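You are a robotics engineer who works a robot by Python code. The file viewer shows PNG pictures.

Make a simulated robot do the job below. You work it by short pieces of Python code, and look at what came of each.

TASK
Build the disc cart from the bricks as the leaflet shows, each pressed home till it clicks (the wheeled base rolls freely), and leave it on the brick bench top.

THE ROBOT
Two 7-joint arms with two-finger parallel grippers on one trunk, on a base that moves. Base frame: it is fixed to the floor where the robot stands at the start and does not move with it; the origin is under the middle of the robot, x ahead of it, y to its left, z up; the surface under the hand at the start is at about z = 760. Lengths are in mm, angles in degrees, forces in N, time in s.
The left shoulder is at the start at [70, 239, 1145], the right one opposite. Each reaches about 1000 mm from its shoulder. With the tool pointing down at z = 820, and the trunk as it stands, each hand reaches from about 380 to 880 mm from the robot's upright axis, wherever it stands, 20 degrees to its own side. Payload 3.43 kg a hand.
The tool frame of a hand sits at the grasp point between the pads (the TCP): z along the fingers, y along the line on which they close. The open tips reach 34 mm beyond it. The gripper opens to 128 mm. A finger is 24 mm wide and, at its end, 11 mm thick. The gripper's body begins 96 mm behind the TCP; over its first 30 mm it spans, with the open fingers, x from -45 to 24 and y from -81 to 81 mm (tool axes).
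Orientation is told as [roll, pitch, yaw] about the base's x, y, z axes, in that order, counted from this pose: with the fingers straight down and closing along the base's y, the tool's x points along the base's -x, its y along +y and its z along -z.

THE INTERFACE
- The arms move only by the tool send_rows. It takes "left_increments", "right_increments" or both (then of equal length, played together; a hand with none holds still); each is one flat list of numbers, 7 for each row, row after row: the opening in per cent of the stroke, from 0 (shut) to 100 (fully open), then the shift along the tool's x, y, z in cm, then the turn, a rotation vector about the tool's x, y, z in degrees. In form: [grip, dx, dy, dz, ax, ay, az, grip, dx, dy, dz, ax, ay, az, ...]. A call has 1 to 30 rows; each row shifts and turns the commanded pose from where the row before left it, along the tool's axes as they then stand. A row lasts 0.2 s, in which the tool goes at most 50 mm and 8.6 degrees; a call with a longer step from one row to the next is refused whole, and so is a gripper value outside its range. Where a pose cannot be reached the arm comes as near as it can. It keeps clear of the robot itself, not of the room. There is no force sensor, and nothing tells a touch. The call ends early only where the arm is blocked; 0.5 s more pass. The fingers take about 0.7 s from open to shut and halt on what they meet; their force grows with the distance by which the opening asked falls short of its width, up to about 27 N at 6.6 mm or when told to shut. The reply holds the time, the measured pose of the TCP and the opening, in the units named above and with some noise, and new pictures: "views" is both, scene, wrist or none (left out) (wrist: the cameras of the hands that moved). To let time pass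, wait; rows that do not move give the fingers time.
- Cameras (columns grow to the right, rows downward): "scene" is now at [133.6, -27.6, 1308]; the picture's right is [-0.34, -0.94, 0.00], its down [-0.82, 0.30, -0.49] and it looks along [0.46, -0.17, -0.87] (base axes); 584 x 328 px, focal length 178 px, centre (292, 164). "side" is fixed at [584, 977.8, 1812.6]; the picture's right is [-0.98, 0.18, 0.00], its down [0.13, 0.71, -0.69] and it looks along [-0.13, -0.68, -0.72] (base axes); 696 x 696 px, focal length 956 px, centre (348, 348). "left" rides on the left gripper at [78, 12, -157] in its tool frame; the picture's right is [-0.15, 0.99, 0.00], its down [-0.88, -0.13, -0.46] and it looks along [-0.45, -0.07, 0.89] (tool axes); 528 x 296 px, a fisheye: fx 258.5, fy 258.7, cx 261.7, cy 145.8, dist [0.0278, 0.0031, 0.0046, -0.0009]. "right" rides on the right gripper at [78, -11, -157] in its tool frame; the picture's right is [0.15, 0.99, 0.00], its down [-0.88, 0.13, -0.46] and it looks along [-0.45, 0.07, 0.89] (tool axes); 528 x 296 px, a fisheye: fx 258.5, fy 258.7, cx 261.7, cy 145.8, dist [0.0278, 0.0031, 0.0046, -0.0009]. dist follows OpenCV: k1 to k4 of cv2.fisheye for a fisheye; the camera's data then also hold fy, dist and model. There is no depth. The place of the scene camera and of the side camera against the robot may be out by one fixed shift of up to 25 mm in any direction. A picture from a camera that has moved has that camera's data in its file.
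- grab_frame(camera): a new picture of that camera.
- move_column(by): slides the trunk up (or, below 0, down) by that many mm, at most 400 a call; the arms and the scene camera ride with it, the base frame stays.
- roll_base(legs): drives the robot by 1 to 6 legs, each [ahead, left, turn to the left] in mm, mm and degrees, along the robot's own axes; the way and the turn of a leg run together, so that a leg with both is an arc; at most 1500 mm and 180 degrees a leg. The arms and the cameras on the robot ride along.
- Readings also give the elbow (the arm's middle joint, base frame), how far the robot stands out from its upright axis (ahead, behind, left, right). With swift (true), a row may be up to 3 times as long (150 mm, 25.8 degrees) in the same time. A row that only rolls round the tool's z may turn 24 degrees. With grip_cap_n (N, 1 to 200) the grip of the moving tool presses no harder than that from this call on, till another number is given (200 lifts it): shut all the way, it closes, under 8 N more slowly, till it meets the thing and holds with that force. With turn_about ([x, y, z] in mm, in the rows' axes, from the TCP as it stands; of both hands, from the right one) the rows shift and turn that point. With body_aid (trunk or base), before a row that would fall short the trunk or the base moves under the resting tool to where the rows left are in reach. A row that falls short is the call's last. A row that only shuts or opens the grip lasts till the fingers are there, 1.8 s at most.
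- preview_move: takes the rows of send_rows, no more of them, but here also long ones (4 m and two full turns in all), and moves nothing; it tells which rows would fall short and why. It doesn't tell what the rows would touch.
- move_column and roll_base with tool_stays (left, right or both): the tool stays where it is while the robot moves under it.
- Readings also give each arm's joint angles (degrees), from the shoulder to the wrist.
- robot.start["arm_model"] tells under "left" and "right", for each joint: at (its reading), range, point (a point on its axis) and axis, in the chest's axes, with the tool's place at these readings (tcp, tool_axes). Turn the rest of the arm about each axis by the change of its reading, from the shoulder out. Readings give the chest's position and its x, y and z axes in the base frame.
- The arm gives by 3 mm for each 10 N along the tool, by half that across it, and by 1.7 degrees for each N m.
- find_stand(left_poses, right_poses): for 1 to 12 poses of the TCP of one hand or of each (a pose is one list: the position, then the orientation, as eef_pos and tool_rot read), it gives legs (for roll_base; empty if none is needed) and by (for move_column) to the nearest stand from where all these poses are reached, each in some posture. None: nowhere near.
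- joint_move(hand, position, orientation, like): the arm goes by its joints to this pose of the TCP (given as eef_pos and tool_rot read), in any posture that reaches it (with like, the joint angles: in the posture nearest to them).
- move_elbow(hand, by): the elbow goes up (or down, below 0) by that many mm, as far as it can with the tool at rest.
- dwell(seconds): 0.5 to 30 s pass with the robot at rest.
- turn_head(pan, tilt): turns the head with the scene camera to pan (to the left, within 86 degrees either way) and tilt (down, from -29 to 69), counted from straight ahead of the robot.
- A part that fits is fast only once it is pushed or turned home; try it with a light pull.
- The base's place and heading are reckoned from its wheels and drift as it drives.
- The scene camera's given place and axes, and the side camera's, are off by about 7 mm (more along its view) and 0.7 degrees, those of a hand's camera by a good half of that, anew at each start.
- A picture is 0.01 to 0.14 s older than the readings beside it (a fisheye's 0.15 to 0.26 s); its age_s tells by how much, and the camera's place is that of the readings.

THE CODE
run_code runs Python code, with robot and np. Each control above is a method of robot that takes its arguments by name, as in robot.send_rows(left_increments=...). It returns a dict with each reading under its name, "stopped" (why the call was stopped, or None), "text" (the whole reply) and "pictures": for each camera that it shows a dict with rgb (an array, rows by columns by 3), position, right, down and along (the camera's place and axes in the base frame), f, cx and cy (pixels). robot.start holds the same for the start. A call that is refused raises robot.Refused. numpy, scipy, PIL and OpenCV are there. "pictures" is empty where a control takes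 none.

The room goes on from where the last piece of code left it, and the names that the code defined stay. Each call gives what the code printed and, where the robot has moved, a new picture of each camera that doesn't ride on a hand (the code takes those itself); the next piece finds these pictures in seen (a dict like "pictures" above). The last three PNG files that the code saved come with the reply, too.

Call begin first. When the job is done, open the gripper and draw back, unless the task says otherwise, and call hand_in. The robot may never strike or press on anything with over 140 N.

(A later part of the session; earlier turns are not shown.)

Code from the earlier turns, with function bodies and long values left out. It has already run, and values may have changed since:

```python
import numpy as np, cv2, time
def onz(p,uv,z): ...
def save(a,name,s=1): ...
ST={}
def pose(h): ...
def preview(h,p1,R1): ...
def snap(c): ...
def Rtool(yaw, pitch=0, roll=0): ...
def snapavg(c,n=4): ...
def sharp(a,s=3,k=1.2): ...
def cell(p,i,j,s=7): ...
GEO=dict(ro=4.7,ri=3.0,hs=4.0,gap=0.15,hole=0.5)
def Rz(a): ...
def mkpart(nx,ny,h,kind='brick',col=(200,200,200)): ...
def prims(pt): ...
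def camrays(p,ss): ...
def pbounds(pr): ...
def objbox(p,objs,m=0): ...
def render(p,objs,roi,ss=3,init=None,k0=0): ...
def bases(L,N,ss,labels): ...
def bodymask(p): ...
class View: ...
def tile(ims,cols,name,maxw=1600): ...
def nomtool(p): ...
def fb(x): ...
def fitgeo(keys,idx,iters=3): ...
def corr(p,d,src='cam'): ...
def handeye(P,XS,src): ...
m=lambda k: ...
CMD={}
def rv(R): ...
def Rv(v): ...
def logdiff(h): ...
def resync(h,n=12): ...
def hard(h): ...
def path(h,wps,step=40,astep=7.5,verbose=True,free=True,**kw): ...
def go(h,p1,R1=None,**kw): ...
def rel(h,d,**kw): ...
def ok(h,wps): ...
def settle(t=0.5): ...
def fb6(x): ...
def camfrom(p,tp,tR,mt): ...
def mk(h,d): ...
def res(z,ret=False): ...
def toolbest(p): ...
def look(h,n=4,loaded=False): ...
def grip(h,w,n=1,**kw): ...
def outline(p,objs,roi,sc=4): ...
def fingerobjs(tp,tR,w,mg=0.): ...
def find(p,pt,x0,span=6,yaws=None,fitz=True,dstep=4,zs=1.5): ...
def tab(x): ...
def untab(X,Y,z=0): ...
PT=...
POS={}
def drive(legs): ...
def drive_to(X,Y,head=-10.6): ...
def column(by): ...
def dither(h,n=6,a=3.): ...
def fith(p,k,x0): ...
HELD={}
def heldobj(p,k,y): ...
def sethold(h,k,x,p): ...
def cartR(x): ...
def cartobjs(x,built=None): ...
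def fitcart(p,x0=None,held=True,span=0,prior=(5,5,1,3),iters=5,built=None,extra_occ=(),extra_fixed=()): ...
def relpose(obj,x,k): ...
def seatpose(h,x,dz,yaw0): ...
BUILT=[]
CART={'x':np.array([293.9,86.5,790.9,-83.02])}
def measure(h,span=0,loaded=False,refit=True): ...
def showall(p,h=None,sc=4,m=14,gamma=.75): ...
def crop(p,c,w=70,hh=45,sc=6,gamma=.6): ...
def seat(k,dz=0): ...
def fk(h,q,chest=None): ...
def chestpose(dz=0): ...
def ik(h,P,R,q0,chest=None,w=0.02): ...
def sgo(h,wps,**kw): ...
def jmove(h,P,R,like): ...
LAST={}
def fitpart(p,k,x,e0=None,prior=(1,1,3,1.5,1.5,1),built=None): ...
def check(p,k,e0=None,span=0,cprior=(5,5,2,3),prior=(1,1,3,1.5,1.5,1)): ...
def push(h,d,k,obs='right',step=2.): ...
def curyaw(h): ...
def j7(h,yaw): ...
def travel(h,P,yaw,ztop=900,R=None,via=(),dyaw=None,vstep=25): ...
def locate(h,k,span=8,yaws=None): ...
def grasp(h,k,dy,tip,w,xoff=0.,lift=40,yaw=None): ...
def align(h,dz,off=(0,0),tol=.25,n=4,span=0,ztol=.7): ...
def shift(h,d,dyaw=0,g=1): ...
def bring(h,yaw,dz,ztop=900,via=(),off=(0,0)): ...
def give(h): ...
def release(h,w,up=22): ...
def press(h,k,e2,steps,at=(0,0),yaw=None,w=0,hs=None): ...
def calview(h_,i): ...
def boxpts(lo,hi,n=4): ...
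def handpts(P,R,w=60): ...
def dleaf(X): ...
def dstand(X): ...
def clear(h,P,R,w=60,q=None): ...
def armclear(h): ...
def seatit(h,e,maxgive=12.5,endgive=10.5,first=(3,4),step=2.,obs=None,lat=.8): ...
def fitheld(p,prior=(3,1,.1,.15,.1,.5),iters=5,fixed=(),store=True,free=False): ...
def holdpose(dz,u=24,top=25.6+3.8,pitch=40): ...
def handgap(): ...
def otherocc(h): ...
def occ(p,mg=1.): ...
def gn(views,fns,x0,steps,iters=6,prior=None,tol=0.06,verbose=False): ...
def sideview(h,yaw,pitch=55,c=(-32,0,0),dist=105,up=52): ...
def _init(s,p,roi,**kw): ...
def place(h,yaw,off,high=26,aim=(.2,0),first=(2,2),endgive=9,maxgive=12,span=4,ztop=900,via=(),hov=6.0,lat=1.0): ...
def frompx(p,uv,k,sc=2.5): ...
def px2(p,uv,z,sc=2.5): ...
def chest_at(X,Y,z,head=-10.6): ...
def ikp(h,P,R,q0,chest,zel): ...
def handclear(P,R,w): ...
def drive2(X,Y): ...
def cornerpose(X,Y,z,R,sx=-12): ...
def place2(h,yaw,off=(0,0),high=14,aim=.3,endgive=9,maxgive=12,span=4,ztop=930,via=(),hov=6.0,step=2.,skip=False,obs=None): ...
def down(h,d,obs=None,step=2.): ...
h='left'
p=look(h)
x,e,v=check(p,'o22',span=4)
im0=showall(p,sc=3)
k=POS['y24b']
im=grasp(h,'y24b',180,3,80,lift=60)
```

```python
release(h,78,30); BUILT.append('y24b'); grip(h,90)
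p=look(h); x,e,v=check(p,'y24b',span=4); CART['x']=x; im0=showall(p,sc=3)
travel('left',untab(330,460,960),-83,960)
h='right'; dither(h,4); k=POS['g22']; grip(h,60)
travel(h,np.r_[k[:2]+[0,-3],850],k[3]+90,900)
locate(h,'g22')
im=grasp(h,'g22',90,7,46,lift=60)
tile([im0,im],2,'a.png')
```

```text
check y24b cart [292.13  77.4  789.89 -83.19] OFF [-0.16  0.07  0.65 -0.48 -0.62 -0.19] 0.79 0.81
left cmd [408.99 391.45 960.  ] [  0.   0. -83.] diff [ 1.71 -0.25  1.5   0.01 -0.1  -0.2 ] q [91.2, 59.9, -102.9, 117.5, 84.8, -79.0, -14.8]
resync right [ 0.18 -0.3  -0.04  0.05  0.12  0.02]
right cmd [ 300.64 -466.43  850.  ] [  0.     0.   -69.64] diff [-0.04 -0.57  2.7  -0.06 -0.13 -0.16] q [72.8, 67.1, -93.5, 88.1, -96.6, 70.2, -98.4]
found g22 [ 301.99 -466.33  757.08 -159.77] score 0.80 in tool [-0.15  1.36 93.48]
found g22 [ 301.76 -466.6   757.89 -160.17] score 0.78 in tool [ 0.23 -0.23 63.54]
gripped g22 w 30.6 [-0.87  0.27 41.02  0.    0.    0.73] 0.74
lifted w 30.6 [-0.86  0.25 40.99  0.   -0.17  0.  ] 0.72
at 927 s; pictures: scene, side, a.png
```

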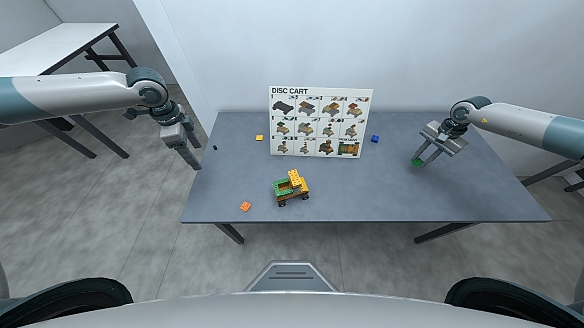

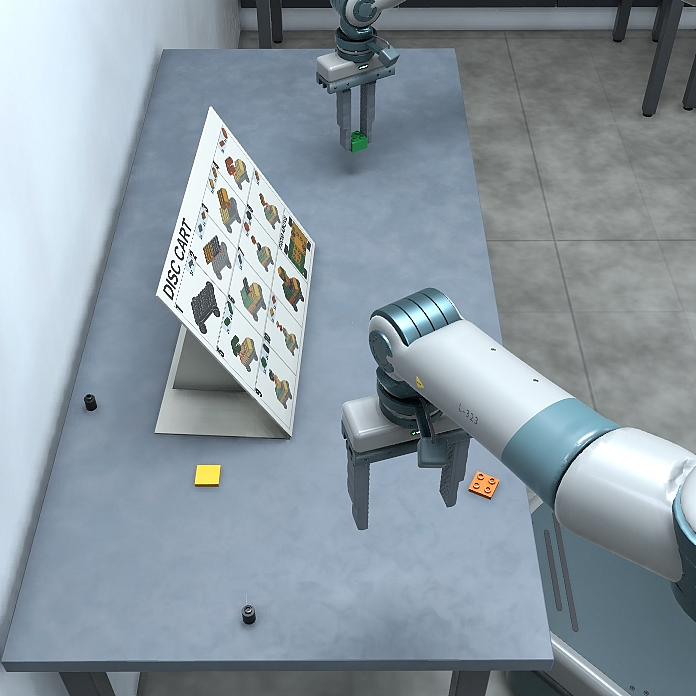

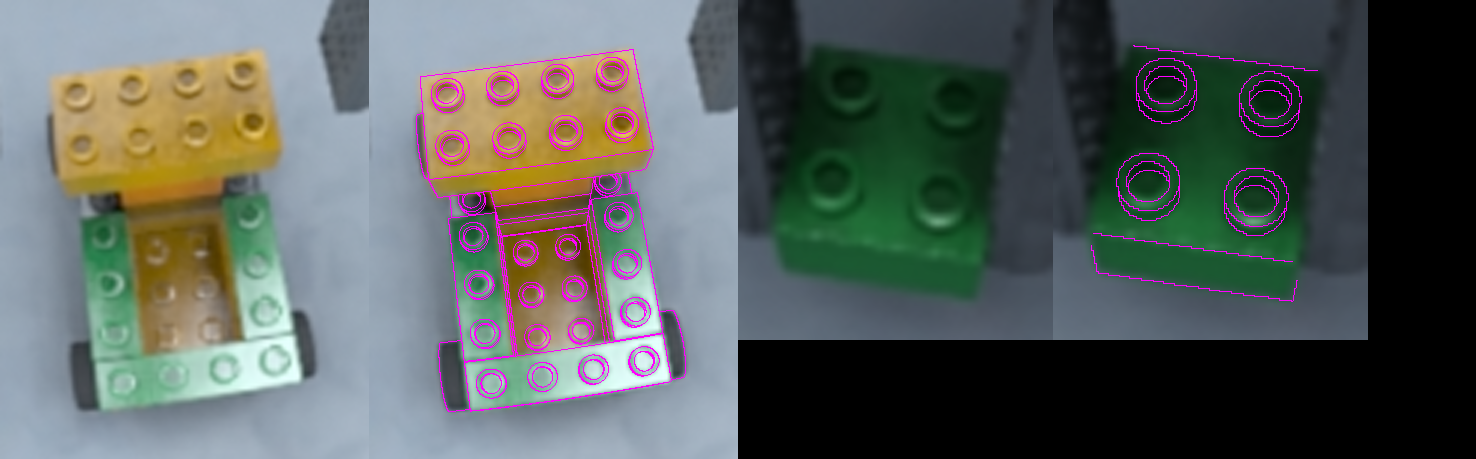

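```python
assert HELD['right']['k']=='g22' and 29<ST['right_width']<33
home=place2('right',-83,span=4,ztop=970,aim=.25,endgive=9,via=[untab(330,-200,970)])
```

```text
right cmd [293.68  62.34 938.48] [  0.     0.   -83.19] diff [ 0.52 -0.04  1.62  0.14 -0.29  0.18] q [78.4, 19.7, -91.8, 117.8, -102.8, 90.0, -9.1]
held [-0.94  0.25 41.07  0.    0.02  0.  ] cart [292.04  76.49 790.42 -83.21] 0.81 | OFF [-0.58  0.18 17.83  0.17 -0.01  0.14]
held [-0.88  0.25 41.06  0.    0.11  0.  ] cart [292.18  76.89 790.03 -83.1 ] 0.78 | OFF [ 0.23 -0.01  6.2   0.2   0.16 -0.32]
held [-0.89  0.25 41.05  0.    0.1   0.  ] cart [292.07  76.97 790.1  -83.19] 0.79 | OFF [ 0.34 -0.05  6.23  0.06  0.12  0.16]
cmdz 922.1 read [-0.02 -0.31  2.09] | held [-0.86 41.1   0.28] | cart [292.21  76.3  790.34 -83.19] 0.80 | OFF [0.02 0.   3.16 0.23 0.3  0.28] w 30.5
   touch: give 1.3 bias 0.14 corrected offset [-0.03  0.  ]
cmdz 920.1 read [-0.32 -0.66  3.74] | held [-0.87 41.11  0.27] | cart [291.88  75.95 790.48 -83.21] 0.80 | OFF [0.02 0.05 2.66 0.26 0.31 0.3 ] w 30.5
   -> give 2.8 slip -0.0 dz 2.66
cmdz 918.1 read [ 0.48 -0.26  4.54] | held [-1.11 41.35  0.1 ] | cart [292.51  76.33 791.18 -83.28] 0.80 | OFF [0.28 0.16 0.52 0.14 0.13 0.32] w 30.5
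   -> give 2.9 slip -0.3 dz 0.52
cmdz 916.1 read [-0.27  0.69  5.89] | held [-1.28 41.75  0.11] | cart [291.79  77.3  791.35 -83.28] 0.81 | OFF [ 0.48  0.12 -0.7   0.12  0.11  0.3 ] w 30.5
   -> give 4.1 slip -0.7 dz -0.70
cmdz 914.1 read [-0.27  1.09  7.84] | held [-1.24 41.68  0.13] | cart [291.81  77.66 791.47 -83.26] 0.80 | OFF [ 0.45  0.07 -0.8   0.09  0.07  0.28] w 30.5
   -> give 5.9 slip -0.6 dz -0.80
cmdz 912.1 read [ 0.08  0.24 10.19] | held [-1.29 41.78  0.1 ] | cart [292.31  76.74 791.67 -83.17] 0.80 | OFF [ 0.44 -0.   -0.75  0.21 -0.02  0.3 ] w 30.5
   -> give 8.0 slip -0.7 dz -0.75
HOME True
at 943 s; pictures: scene, side, a.png
```

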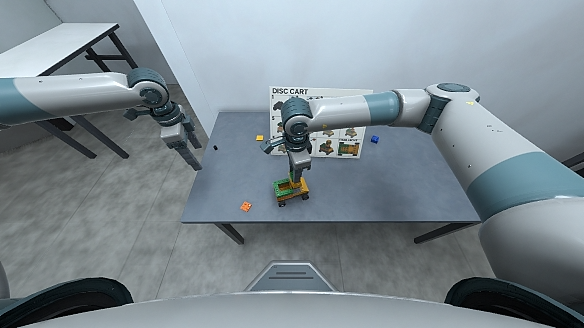

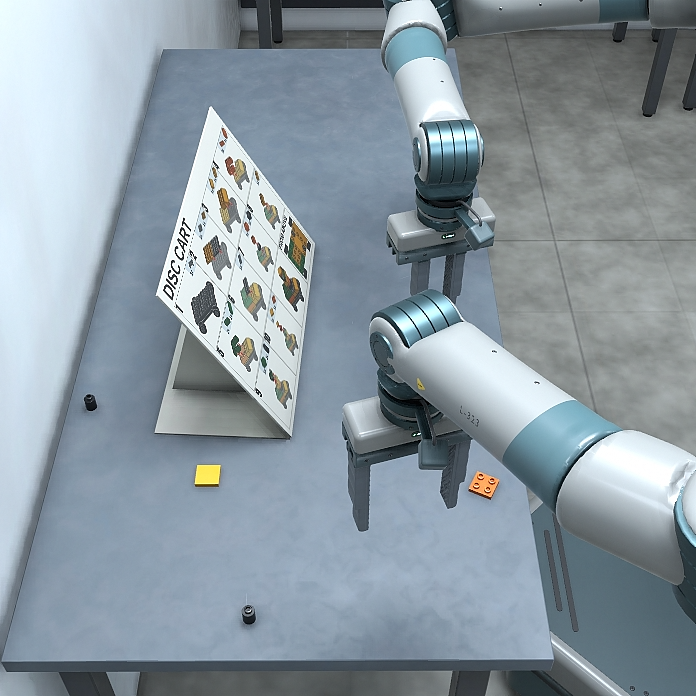

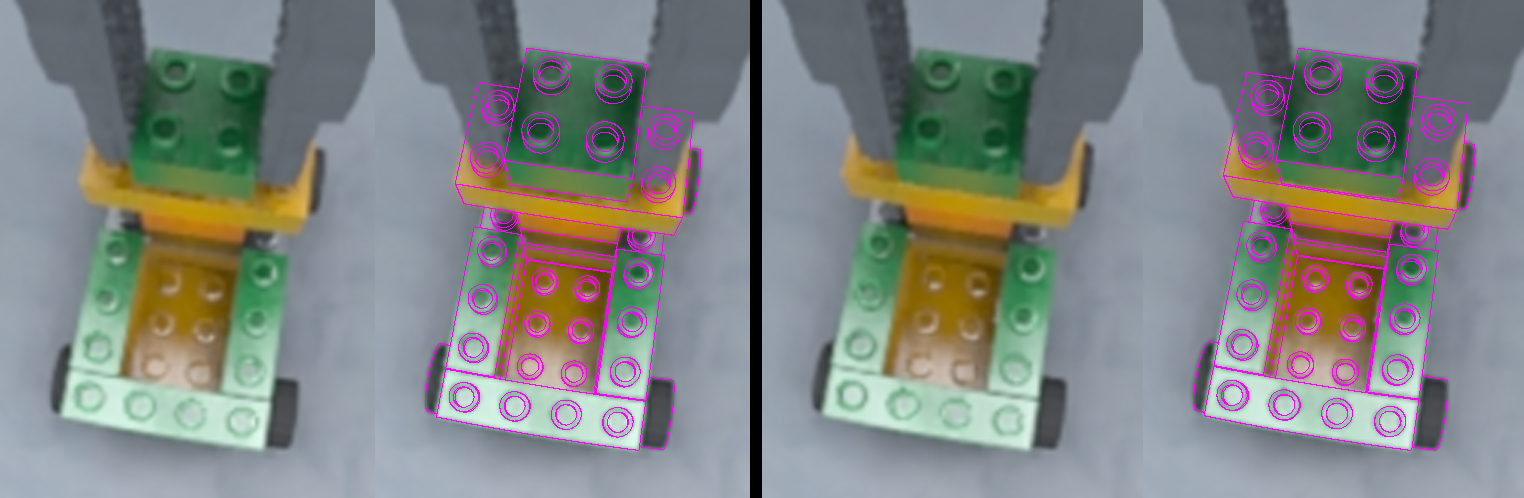

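```python
release(h,44,32); BUILT.append('g22'); grip(h,90)
p=look(h); x,e,v=check(p,'g22',span=4); CART['x']=x
grip(h,128)
sv=sideview('right',75,pitch=60,c=(16,0,50),dist=100,up=45)
sgo(h,[(CMD[h][0]+[0,0,20],None),([280,-150,970],Rtool(-130)),([270,-190,970],Rtool(-200,10)),([270,-150,950],Rtool(100,35)),(sv[0]+[0,-40,20],sv[1]),sv])
q=look('right',6); x,v=fitcart(q,span=4,prior=(5,5,3,1)); old=CART['x']; CART['x']=x
for k in ['gray','k22','o22','y24b','g22']: check(q,k,cprior=(5,5,3,1),prior=(.2,.2,3,.5,.5,.2))
save(showall(q,sc=5,gamma=.55),'a.png'); CART['x']=old
```

```text
check g22 cart [292.05  76.45 790.15 -83.36] OFF [ 0.35  0.08 -0.9  -0.19  0.17 -0.24] 0.81 0.85
right cmd [268.02 -36.04 885.15] [ -0. -60.  75.] diff [-1.12 -1.26  1.35  0.15 -0.2  -0.16] q [47.4, 58.9, -80.7, 118.1, -72.7, 27.4, 120.8]
check gray cart [292.66  77.8  790.53 -83.31] OFF [-0.2   0.14 -0.98 -1.16 -0.53 -0.07] 0.78 0.85
check k22 cart [292.67  77.8  790.52 -83.31] OFF [-0.9   0.34  0.34  0.94  1.04  0.16] 0.77 0.89
check o22 cart [292.65  77.8  790.52 -83.3 ] OFF [-0.12  0.18  0.05 -0.09 -0.36 -0.37] 0.77 0.88
check y24b cart [292.65  77.8  790.51 -83.3 ] OFF [-0.87  0.42 -0.03 -0.11 -0.16 -0.03] 0.78 0.72
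check g22 cart [292.65  77.82 790.5  -83.29] OFF [ 0.28  0.35  0.09  0.04 -0.97 -0.22] 0.80 0.66
at 957 s; pictures: scene, side, a.png
```

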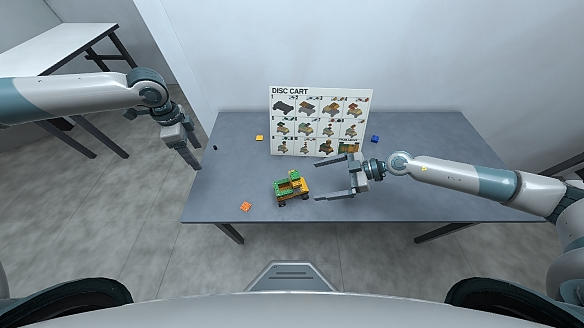

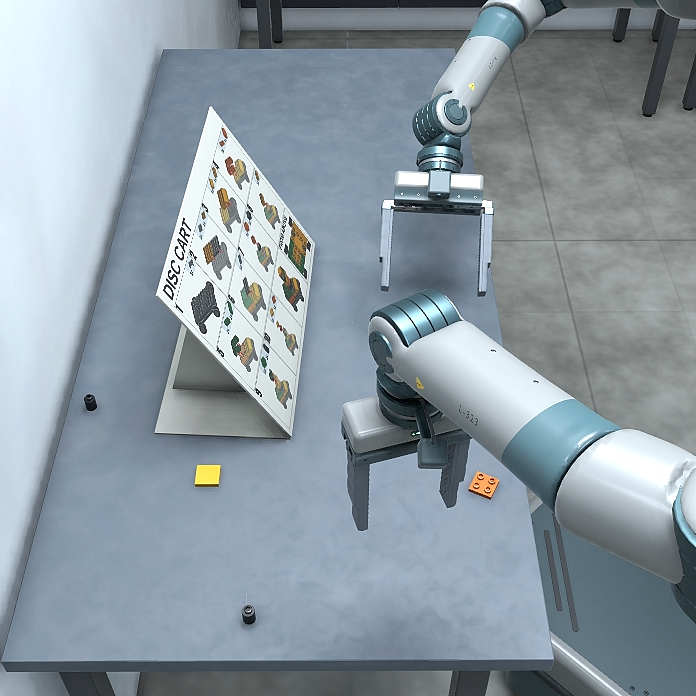

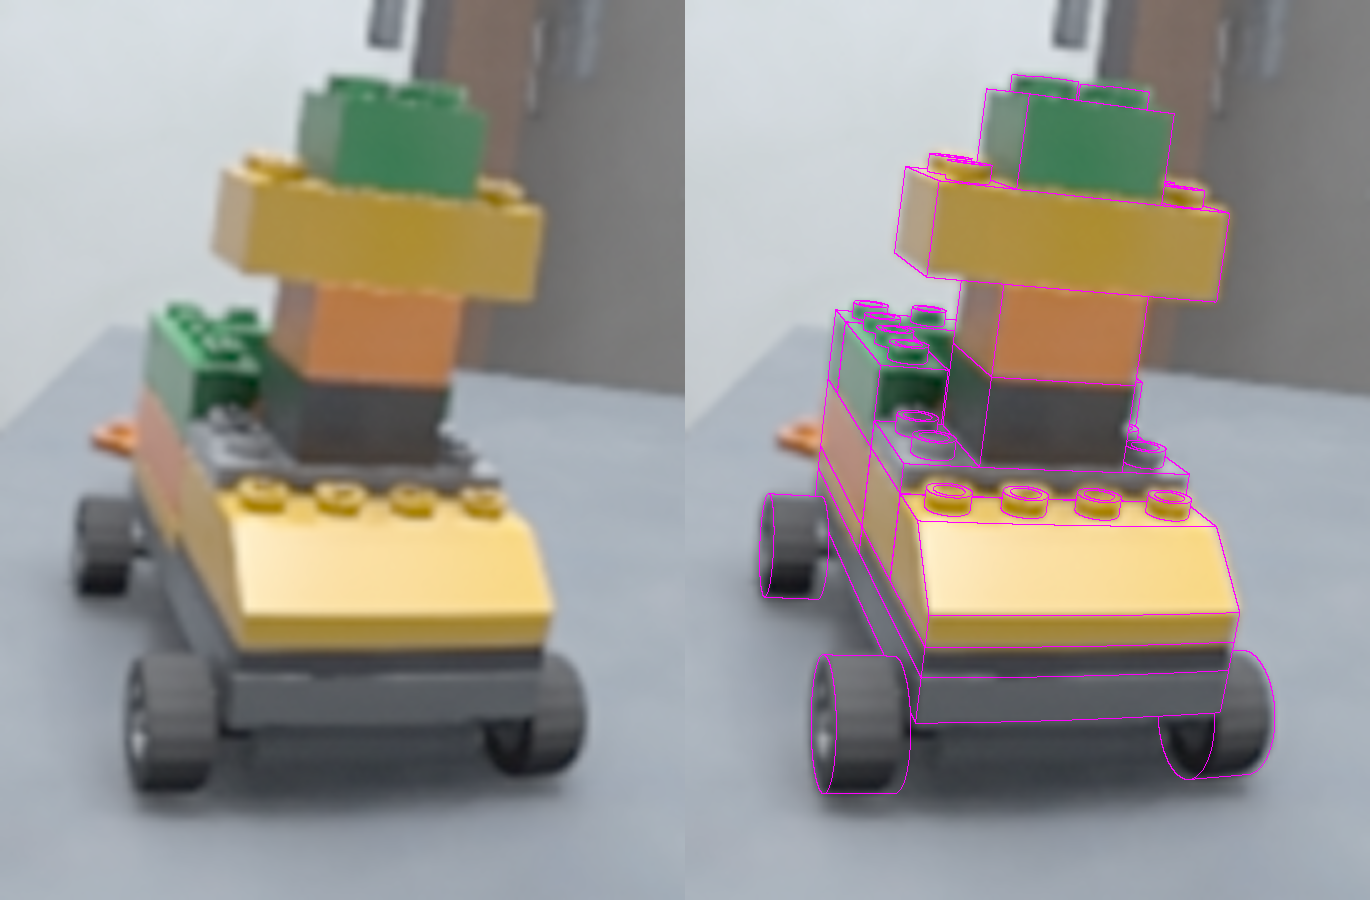

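```python
sgo('right',[(sv[0]+[0,-60,20],sv[1]),(untab(270,-200,960),Rtool(90,45))])
sc=seen['scene']; print('leg foot',tab(onz(sc,(241,243),0)[0]),tab(onz(sc,(416,241),0)[0]))
X_,Y_=tab(POS['rb']); print(X_,Y_)
for yw,pit in [(-75.6,35),(-75.6,45),(-65.6,40),(-55.6,35),(104.4,-35),(104.4,-45),(114.4,-40),(124.4,-35)]:
    R2=Rtool(yw,pit); P2=cornerpose(X_,Y_,762,R2,12 if pit>0 else -12); hc=handclear(P2,R2,34); out=[]
    for Yb in (120,200):
        q,e_,c,el=ikp('left',P2,R2,np.array([72,15,-90,45,80,-60,-60 if pit>0 else 110.]),chest_at(-30,Yb,1200),1060); out.append((q.round(0).tolist(),round(e_),round(c)))
    print(yw,pit,np.round(hc),out)
```

```text
right cmd [ 228.6  -246.25  960.  ] [  0. -45.  90.] diff [-0.   -1.95  1.5   0.   -0.42 -0.12] q [54.9, 75.6, -69.9, 109.1, -57.4, 66.2, 98.5]
leg foot [236.22 512.47] [ 252.18 -813.48]
764.4684808923957 170.1695109611122
-75.6 35 [60. 12.  3.] [([69.0, 21.0, -83.0, 59.0, 94.0, -49.0, -36.0], 0, 66), ([70.0, 13.0, -85.0, 55.0, 91.0, -48.0, -30.0], 0, 68)]
-75.6 45 [80. 13.  3.] [([69.0, 25.0, -89.0, 62.0, 109.0, -37.0, -46.0], 0, 94), ([70.0, 17.0, -92.0, 59.0, 104.0, -34.0, -38.0], 0, 95)]
-65.6 40 [44. 12.  3.] [([69.0, 25.0, -88.0, 68.0, 86.0, -38.0, -17.0], 0, 57), ([70.0, 17.0, -90.0, 65.0, 81.0, -37.0, -9.0], 0, 57)]
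-55.6 35 [24. 13.  3.] [([69.0, 23.0, -86.0, 71.0, 71.0, -45.0, 5.0], 0, 24), ([70.0, 15.0, -88.0, 66.0, 68.0, -45.0, 11.0], 0, 24)]
104.4 -35 [60. 12.  3.] [([69.0, 21.0, -83.0, 59.0, 94.0, -49.0, 144.0], 0, 66), ([70.0, 13.0, -85.0, 55.0, 91.0, -48.0, 150.0], 0, 67)]
104.4 -45 [80. 13.  3.] [([69.0, 25.0, -89.0, 62.0, 109.0, -37.0, 134.0], 0, 93), ([70.0, 17.0, -92.0, 59.0, 104.0, -34.0, 142.0], 0, 94)]
114.4 -40 [44. 12.  3.] [([69.0, 25.0, -88.0, 68.0, 86.0, -38.0, 163.0], 0, 56), ([66.0, 16.0, -81.0, 64.0, 75.0, -43.0, 169.0], 0, 57)]
124.4 -35 [24. 13.  3.] [([50.0, 15.0, -45.0, 71.0, 48.0, -67.0, 169.0], 1, 23), ([49.0, 4.0, -39.0, 66.0, 38.0, -69.0, 169.0], 1, 23)]
at 959 s; pictures: scene, side
```

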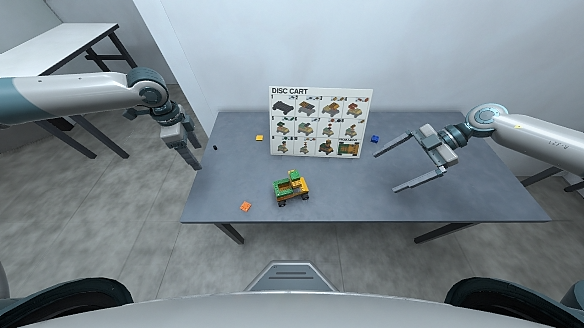

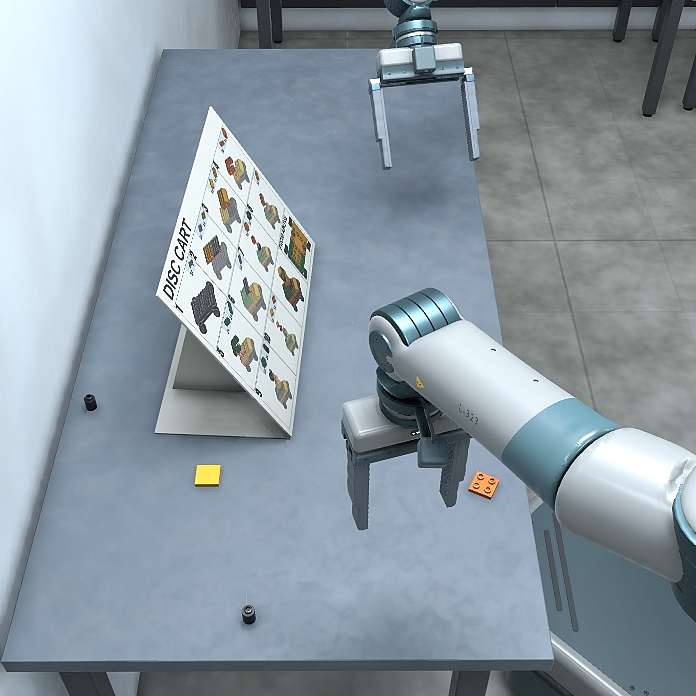

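```python
drive2(-55,130); dither('left',4)
h='left'; grip(h,34); R2=Rtool(-72,42)
sgo(h,[(cornerpose(600,400,880,R2,12),R2),(cornerpose(725,230,815,R2,12),R2,25)]); armclear(h)
POS['rb'][:2]+=[-1,-5]
locate(h,'rb',span=12); print(tab(POS['rb'])); p=LAST['p']
save(p['rgb'][::-1,::-1],'a.png',2); save(LAST['v'].pic(8),'b.png')
```

```text
left diff after drive [ 8.31 -2.85  1.3  -0.09 -0.11 -0.1 ]
right diff after drive [ 4.3  -3.15  1.   -0.1  -0.28 -0.08]
base [-35.  140.5 -10.5] table [-60.25 131.66]
resync left [-1.16 -0.6  -0.66  0.04  0.17 -0.06]
left cmd [750.56 106.18 848.67] [  0. -42. -72.] diff [ 0.04 -0.98  1.03 -0.07 -0.1  -0.13] q [70.6, 30.6, -92.6, 68.3, 104.2, -35.0, -38.0]
now: hand-leaflet 62 arm-leaflet 108 wall 51 elbow [470.5, 482.3, 1136.6]
found rb [780.7   22.25 757.42 -83.77] score 0.96 in tool [ -4.52   3.24 127.31]
[763.29 165.48]
at 969 s; pictures: scene, side, a.png, b.png
```

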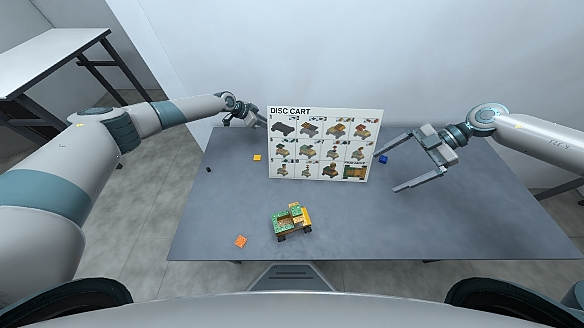

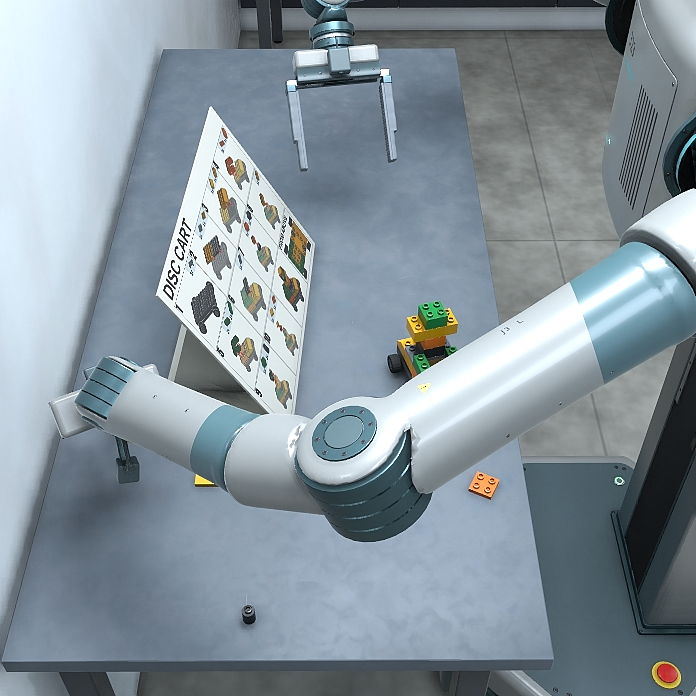

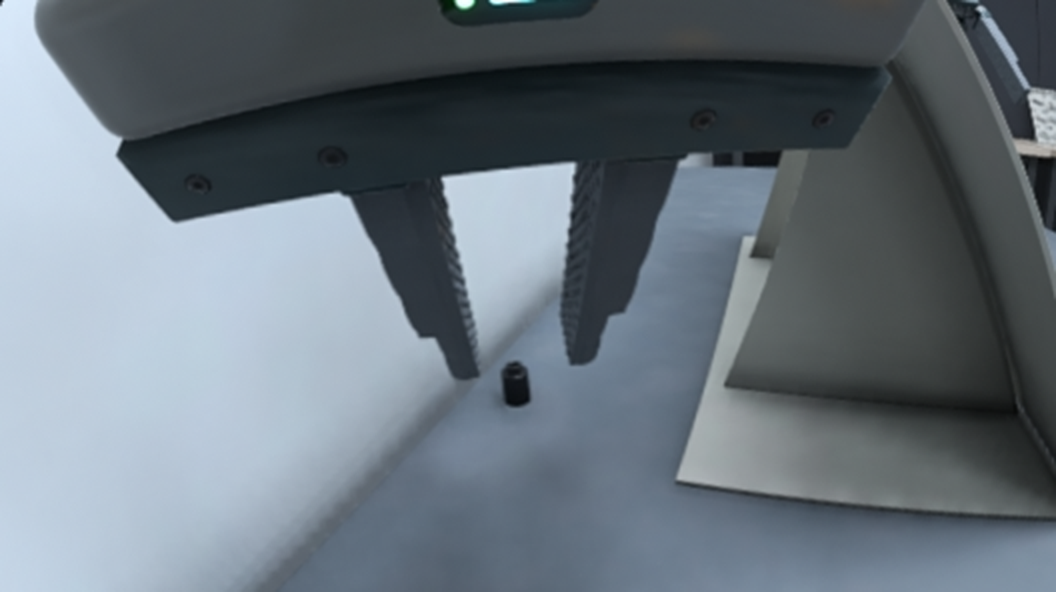

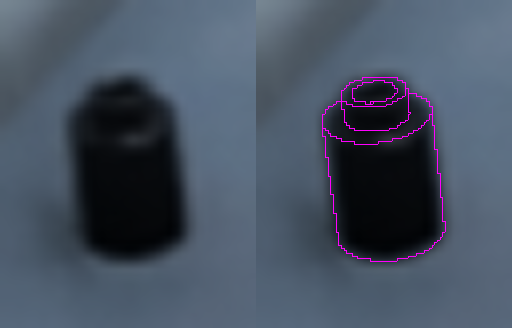

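```python
def locround(h,k,span=4,z=758.6):
    p=look(h); x0=POS[k].copy(); x0[2]=z; x0[3]=0
    x,v=find(p,PT[k],x0,span=span,fitz=False); x[3]=0; POS[k]=x; LAST['p']=p; LAST['v']=v
    print('found',k,x,tab(x),'score %.2f'%v.score,'in tool',p['R'].T@(x[:3]-p['P'])); return x
grip(h,28); X_,Y_=tab(POS['rb']); back=-(R2[:,2])
sgo(h,[(cornerpose(X_,Y_,762,R2,12)+back*38,R2,15)]); armclear(h)
x=locround(h,'rb'); X_,Y_=tab(x); p=LAST['p']; off=p['P']-p['cp']
P_=cornerpose(X_,Y_,762,R2,12)-off
sgo(h,[(P_+back*20,R2,10),(P_,R2,6)]); armclear(h)
x=locround(h,'rb',span=0); im0=crop(LAST['p'],x[:3]+[0,0,10],45,35,6)
d=LAST['p']['R'].T@(x[:3]-LAST['p']['P']); print(d)
save(im0,'a.png')
```

```text
left cmd [768.47  59.9  823.91] [  0. -42. -72.] diff [ 0.73  0.3   0.29 -0.14  0.11 -0.23] q [68.0, 22.2, -89.6, 56.6, 105.8, -36.6, -43.3]
now: hand-leaflet 57 arm-leaflet 75 wall 27 elbow [477.1, 423.3, 1112.6]
found rb [780.49  22.98 758.6    0.  ] [762.94 166.16] score 0.95 in tool [14.93  0.09 74.64]
left cmd [776.07  36.44 795.51] [  0. -42. -72.] diff [-0.07 -0.14  1.19 -0.12  0.04 -0.17] q [65.2, 16.2, -86.5, 46.5, 107.5, -37.7, -49.9]
now: hand-leaflet 61 arm-leaflet 66 wall 16 elbow [473.0, 380.9, 1094.0]
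found rb [779.94  22.44 758.6    0.  ] [762.5  165.52] score 0.93 in tool [14.12 -0.87 37.13]
[14.12 -0.87 37.13]
at 974 s; pictures: scene, side, a.png
```

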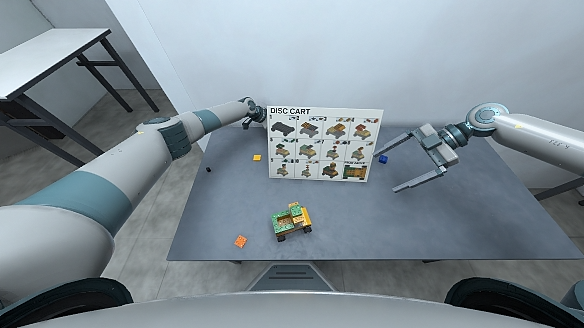

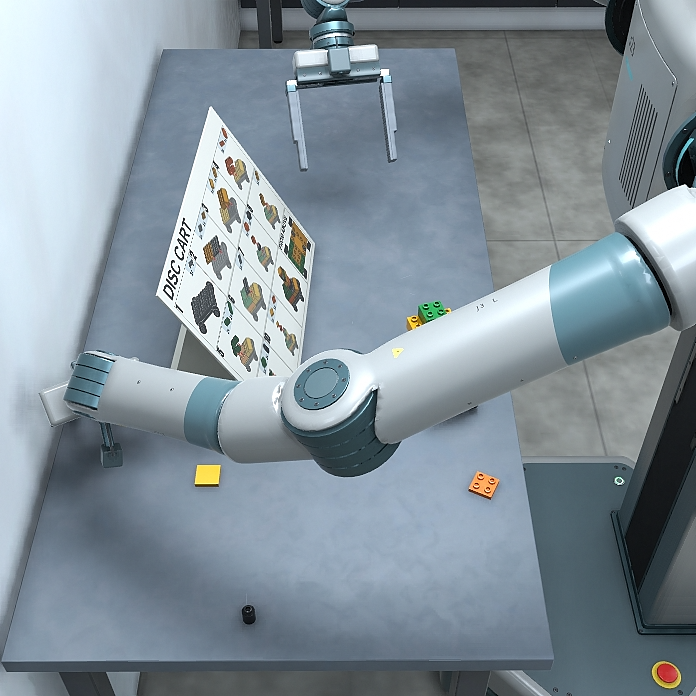

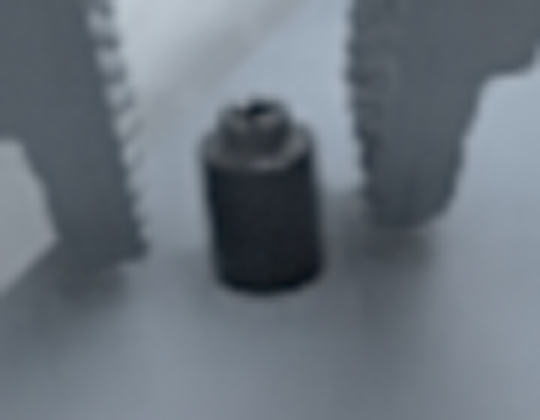

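```python
rel(h,R2@np.array([0,-0.7,0]),verbose=False)
print(grip(h,0)); ZC=CMD[h][0][2]; p=look(h); im0=crop(p,POS['rb'][:3]+[0,0,10],45,35,6)
sgo(h,[(CMD[h][0]+[0,0,12],R2,6),(CMD[h][0]+[0,0,12]+back*50,R2,15)]); p=look(h); print(p['w']); im1=crop(p,p['P']+p['R']@np.array([8,0,30]),45,35,6)
tile([im0,im1],2,'a.png')
if 13<p['w']<16.5:
    P_=cornerpose(470,380,762,R2,12); P_[2]=ZC+.2
    print(ok(h,[(cornerpose(660,380,820,R2,12),R2,25),(P_+[0,0,30],R2,25),(P_,R2,6)]))
```

```text
14.8
left cmd [765.07  68.04 844.66] [  0. -42. -72.] diff [-0.37  0.66  0.04  0.07  0.1  -0.17] q [69.8, 24.6, -90.5, 60.9, 104.5, -36.8, -39.9]
14.8
True
at 978 s; pictures: scene, side, a.png
```

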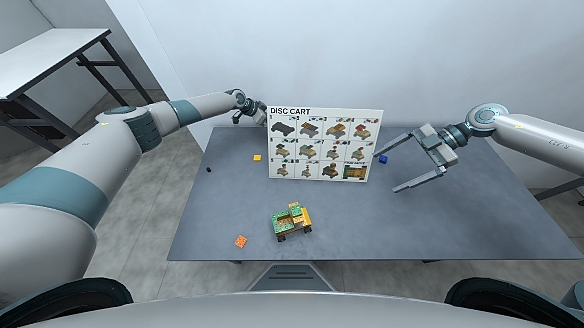

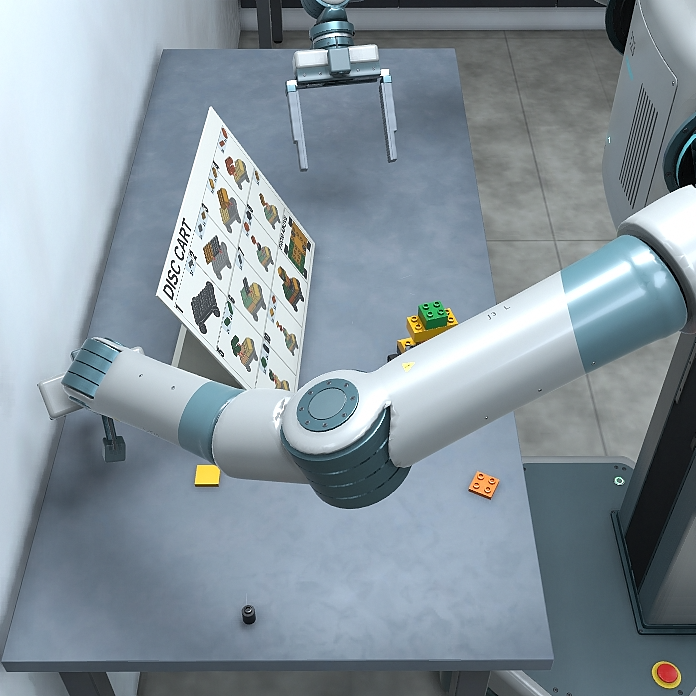

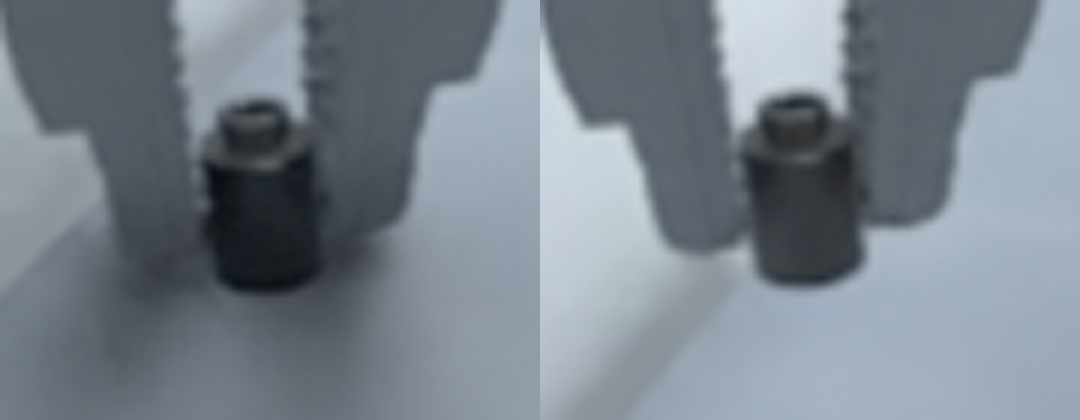

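```python
P_[2]=ZC-.3
sgo(h,[(cornerpose(660,380,820,R2,12),R2,25),(P_+[0,0,30],R2,25),(P_,R2,5)]); p=look(h); im0=crop(p,p['P']+p['R']@np.array([8,0,30]),45,35,6)
grip(h,30); sgo(h,[(P_+back*45,R2,10)])
POS['rb']=np.r_[untab(470,380,759),0]; locround(h,'rb'); im1=LAST['v'].pic(6)
sgo(h,[(untab(450,420,900),Rtool(-60,15)),(untab(450,420,920),Rtool(-20))])
drive2(-170,130); dither('left',4)
tile([im0,im1],2,'a.png')
```

```text
left cmd [527.5  300.53 795.21] [  0. -42. -72.] diff [ 0.7  -0.83 -0.01 -0.02  0.07 -0.07] q [58.3, 64.3, -98.5, 109.0, 78.9, -19.9, -22.2]
left cmd [518.2  329.17 828.65] [  0. -42. -72.] diff [-0.5   0.53  1.45 -0.17 -0.44 -0.16] q [60.2, 70.1, -97.8, 113.2, 84.3, -21.6, -27.5]
found rb [531.06 288.18 758.6    0.  ] [468.98 380.95] score 0.96 in tool [15.02 -0.2  80.98]
left cmd [519.58 330.05 920.  ] [  0.   0. -20.] diff [-0.98 -0.15  1.3   0.06 -0.13 -0.1 ] q [80.0, 55.6, -95.0, 119.4, 78.2, -81.3, 55.4]
left diff after drive [-3.65 -2.52  1.8   0.06 -0.13 -0.2 ]
right diff after drive [-4.01 -2.68 -0.1  -0.    0.   -0.1 ]
base [-139.8  161.8  -10.4] table [-167.18  133.32]
resync left [ 0.04 -1.   -0.96  0.11  0.13  0.06]
at 995 s; pictures: scene, side, a.png
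```

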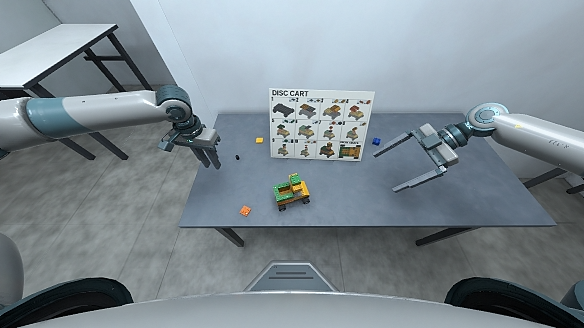

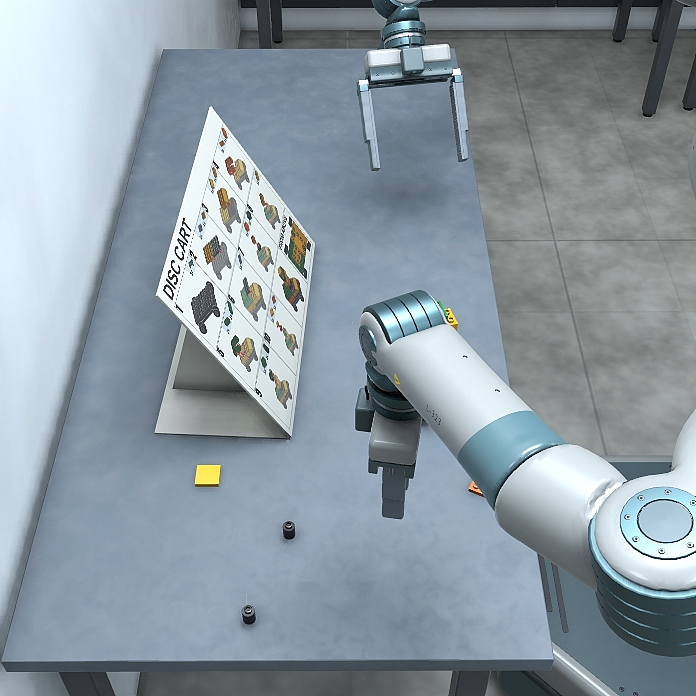

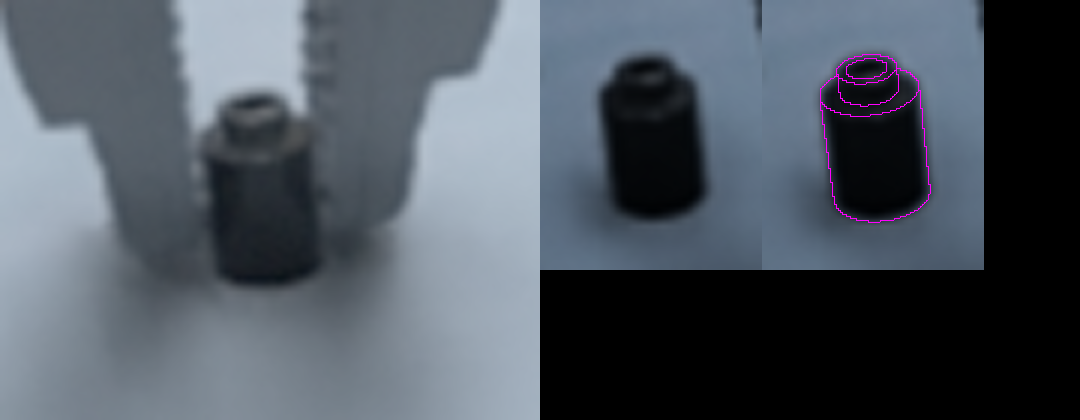

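```python
GEO['rr']=7.8
def graspround(h,k,yaw,xoff,tip=7):
    R_=Rtool(yaw); grip(h,40); x=POS[k]
    travel(h,np.r_[x[:2],850],yaw,900)
    x=locround(h,k,span=8); grip(h,28)
    sgo(h,[(np.r_[x[:2],758.6+34.5+30]-R_@np.array([xoff,0,0]),R_,15)],verbose=False)
    x=locround(h,k,span=0); p=LAST['p']; P_=np.r_[x[:2],758.6+34.5+tip]-R_@np.array([xoff,0,0])+(p['cp']-p['P'])
    sgo(h,[(np.r_[P_[:2],CMD[h][0][2]],R_),(P_,R_,6)],verbose=False)
    x=locround(h,k,span=0); p=LAST['p']; d=p['R'].T@(x[:3]-p['P'])
    if abs(d[1])>.7 or abs(d[0]-xoff)>.8: rel(h,R_@np.array([d[0]-xoff,d[1],0]),verbose=False)
    grip(h,0); x=locround(h,k,span=0); p=LAST['p']; y=sethold(h,k,x,p); y[3:]=0; print('gripped',p['w'],y)
    rel(h,[0,0,50],step=12,verbose=False); p=look(h); y,v=fitheld(p,prior=(3,1,.02,.15,.02,.5)); HELD[h]['y0'][[0,1]]=y[[0,1]]; print('lifted',p['w'],y,v.score)
    return v.pic(8)
im=graspround('left','rb',7,-6); save(im,'a.png')
```

```text
left cmd [531.06 288.18 850.  ] [0. 0. 7.] diff [ 0.34 -0.48  1.1  -0.09 -0.11 -0.  ] q [75.3, 39.7, -94.1, 90.0, 78.2, -76.3, 69.6]
found rb [531.36 289.98 758.6    0.  ] [468.95 382.78] score 0.92 in tool [-0.31  1.85 91.58]
found rb [531.61 289.6  758.6    0.  ] [469.27 382.45] score 0.79 in tool [-6.17 -0.38 64.7 ]
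found rb [531.71 289.72 758.6    0.  ] [469.34 382.59] score 0.72 in tool [-5.99  0.06 41.26]
found rb [531.98 289.78 758.6    0.  ] [469.6  382.69] score 0.63 in tool [-6.22 -0.04 41.36]
gripped 14.3 [-6.22 -0.04 41.36  0.    0.    0.  ]
lifted 14.3 [-6.23  0.03 41.36  0.   -0.    0.05] 0.8508252659215046
at 1005 s; pictures: scene, side, a.png
```

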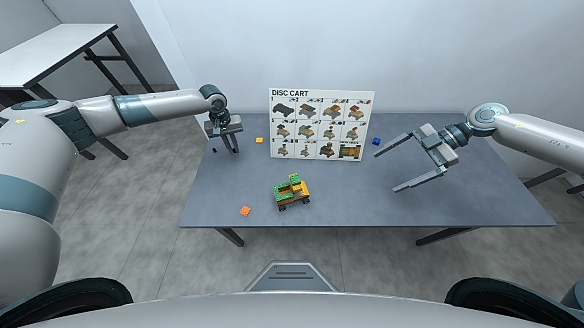

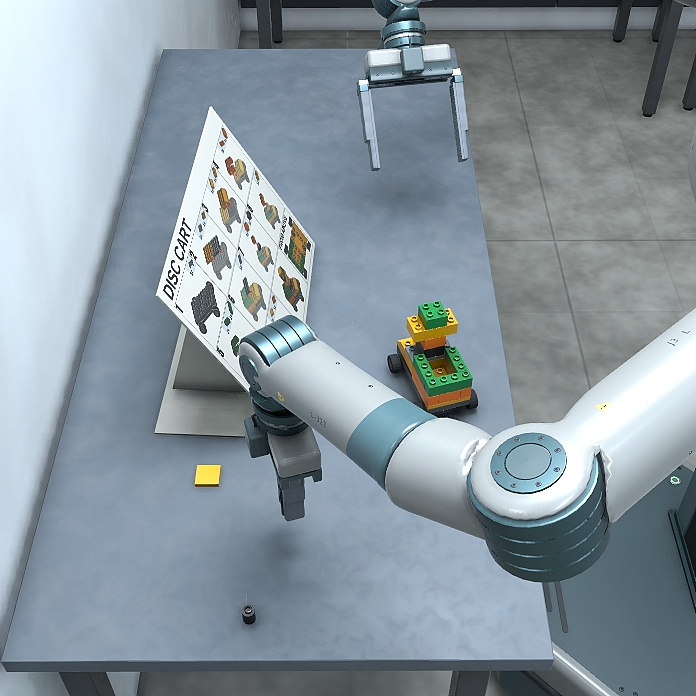

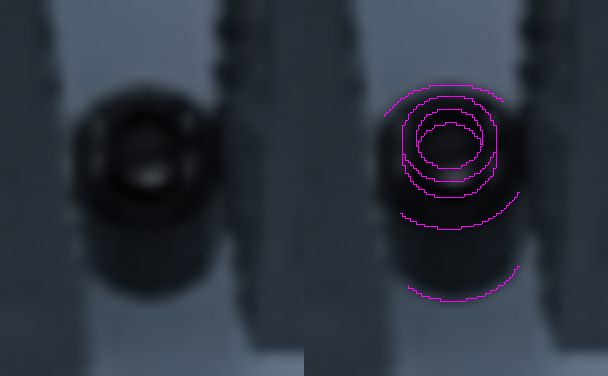

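```python
s=robot.grab_frame(camera='side')['pictures']['side']; save(s['rgb'],'a.png',2)
x=CART['x']
print('seat',seat('rb'), 'curyaw',curyaw('left'),curyaw('right'))
print(seatpose('left',x,30,7))
hp=holdpose(25,u=24,top=108.8+3.8,pitch=50); print(hp)
print(armclear('left'),armclear('right'),handgap())
```

```text
seat [270.99  49.83 879.75] curyaw 7.0 89.91764907015624
(array([264.81,  49.07, 951.11]), array([[-0.99, -0.12, -0.  ],
       [-0.12,  0.99, -0.  ],
       [ 0.  ,  0.  , -1.  ]]))
(array([297.04,  33.64, 959.44]), array([[ 0.07, -0.99, -0.09],
       [-0.64, -0.12,  0.76],
       [-0.77,  0.  , -0.64]]))
now: hand-leaflet 119 arm-leaflet 182 wall 296 elbow [346.9, 565.2, 1169.9]
now: hand-leaflet 149 arm-leaflet 292 wall 420 elbow [-75.3, -509.8, 1196.1]
None None 472.63651613153735
at 1005 s; pictures: a.png
```

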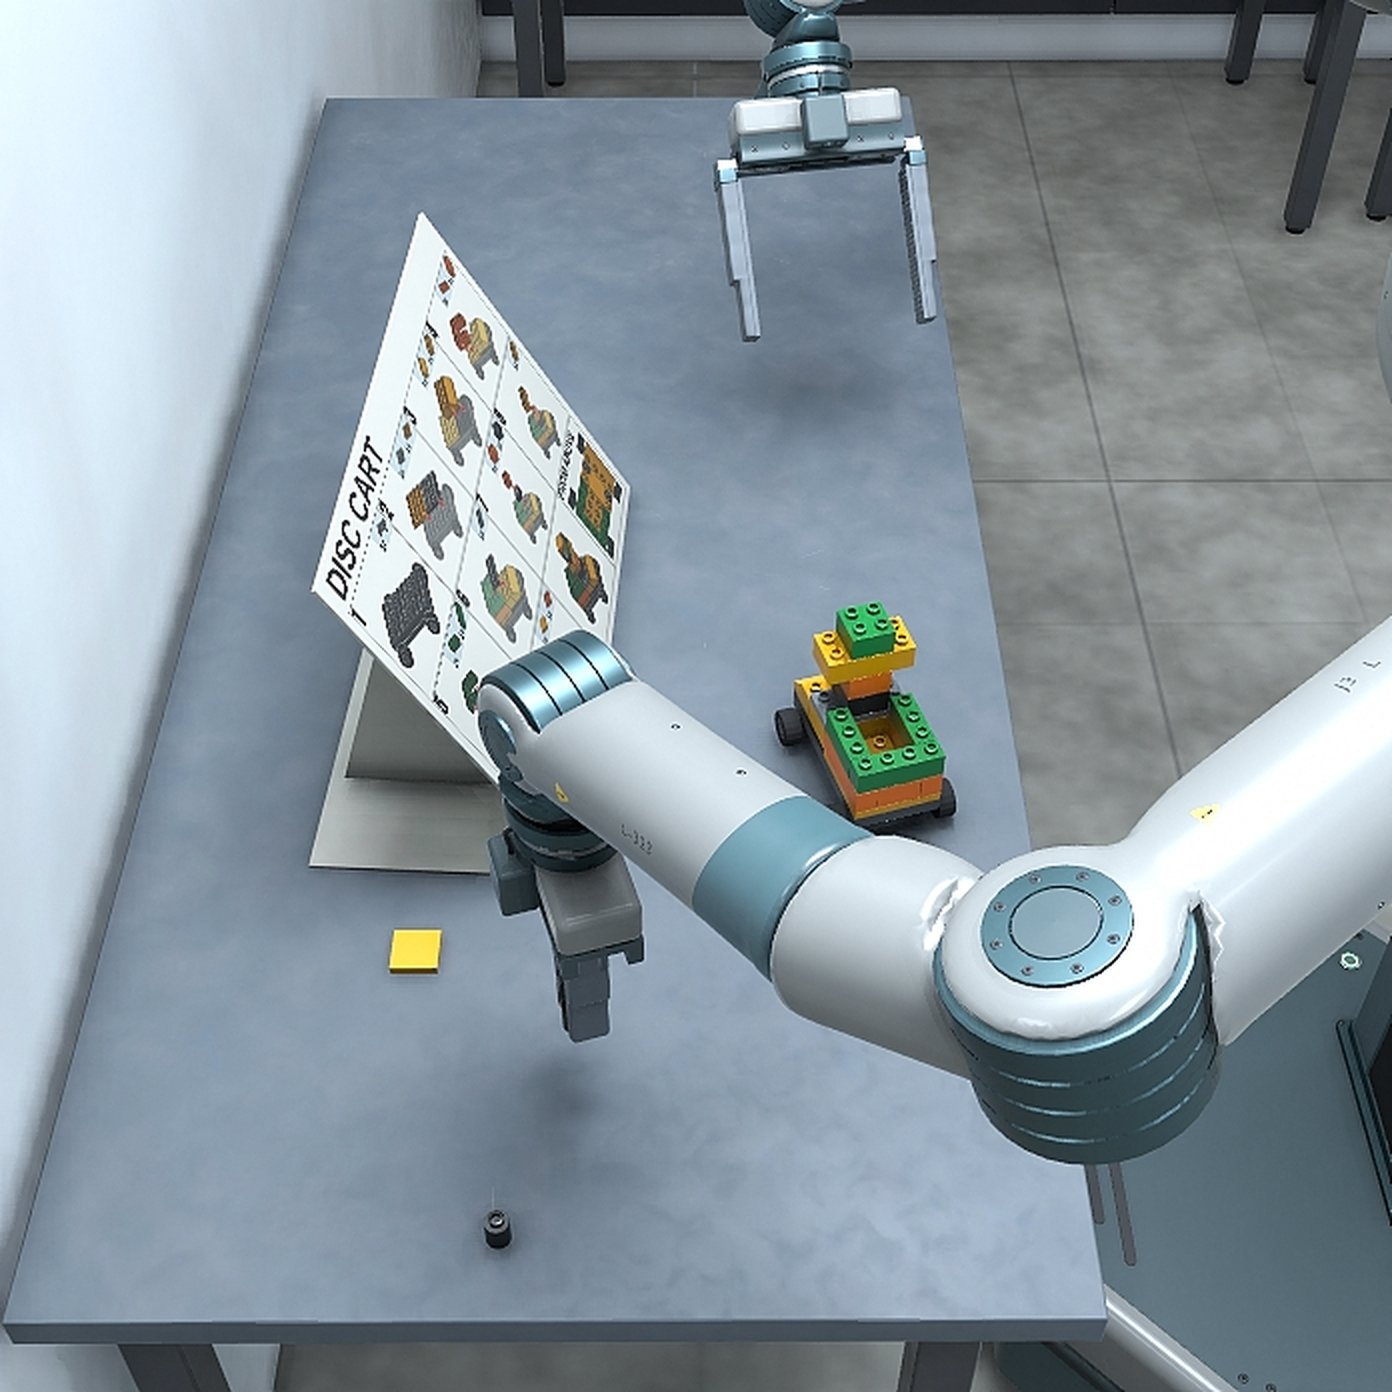

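```python
h='left'
r=sgo(h,[(np.array([500,300,900.]),Rtool(7)),(np.array([420,250,975.]),Rtool(7))],verbose=False)
armclear(h)
bring(h,7,40,975,off=(0,-2))
e=align(h,30,off=(0,-2),span=8,n=3,tol=.6,ztol=2)
print(e,CART['x']); armclear(h); print(handgap())
save(showall(LAST['p'],h,sc=4),'a.png')
save(LAST['p']['rgb'],'b.png',3)
```

```text
now: hand-leaflet 179 arm-leaflet 287 wall 393 elbow [344.7, 583.3, 1229.3]
left cmd [262.82  48.84 961.11] [0.   0.   6.69] diff [-0.32  0.16 -0.11 -0.31  0.06 -0.19] q [80.9, 12.2, -92.0, 120.8, 80.0, -90.9, 125.6]
held [-5.95  0.03 41.38  0.   -0.02  0.05] cart [293.07  76.9  791.12 -83.2 ] 0.86 | OFF [ 0.09 -3.52 39.09  0.04 -0.27  0.  ]
held [-6.22  0.03 41.38  0.   -0.05  0.05] cart [293.12  76.59 791.   -83.17] 0.84 | OFF [-0.52 -1.91 30.32  0.04 -0.19  0.  ]
[-0.52 -1.91 30.32  0.04 -0.19  0.  ] [293.12  76.59 791.   -83.17]
now: hand-leaflet 242 arm-leaflet 330 wall 509 elbow [391.1, 365.8, 1193.2]
224.58834505944597
at 1012 s; pictures: scene, side, a.png, b.png
```

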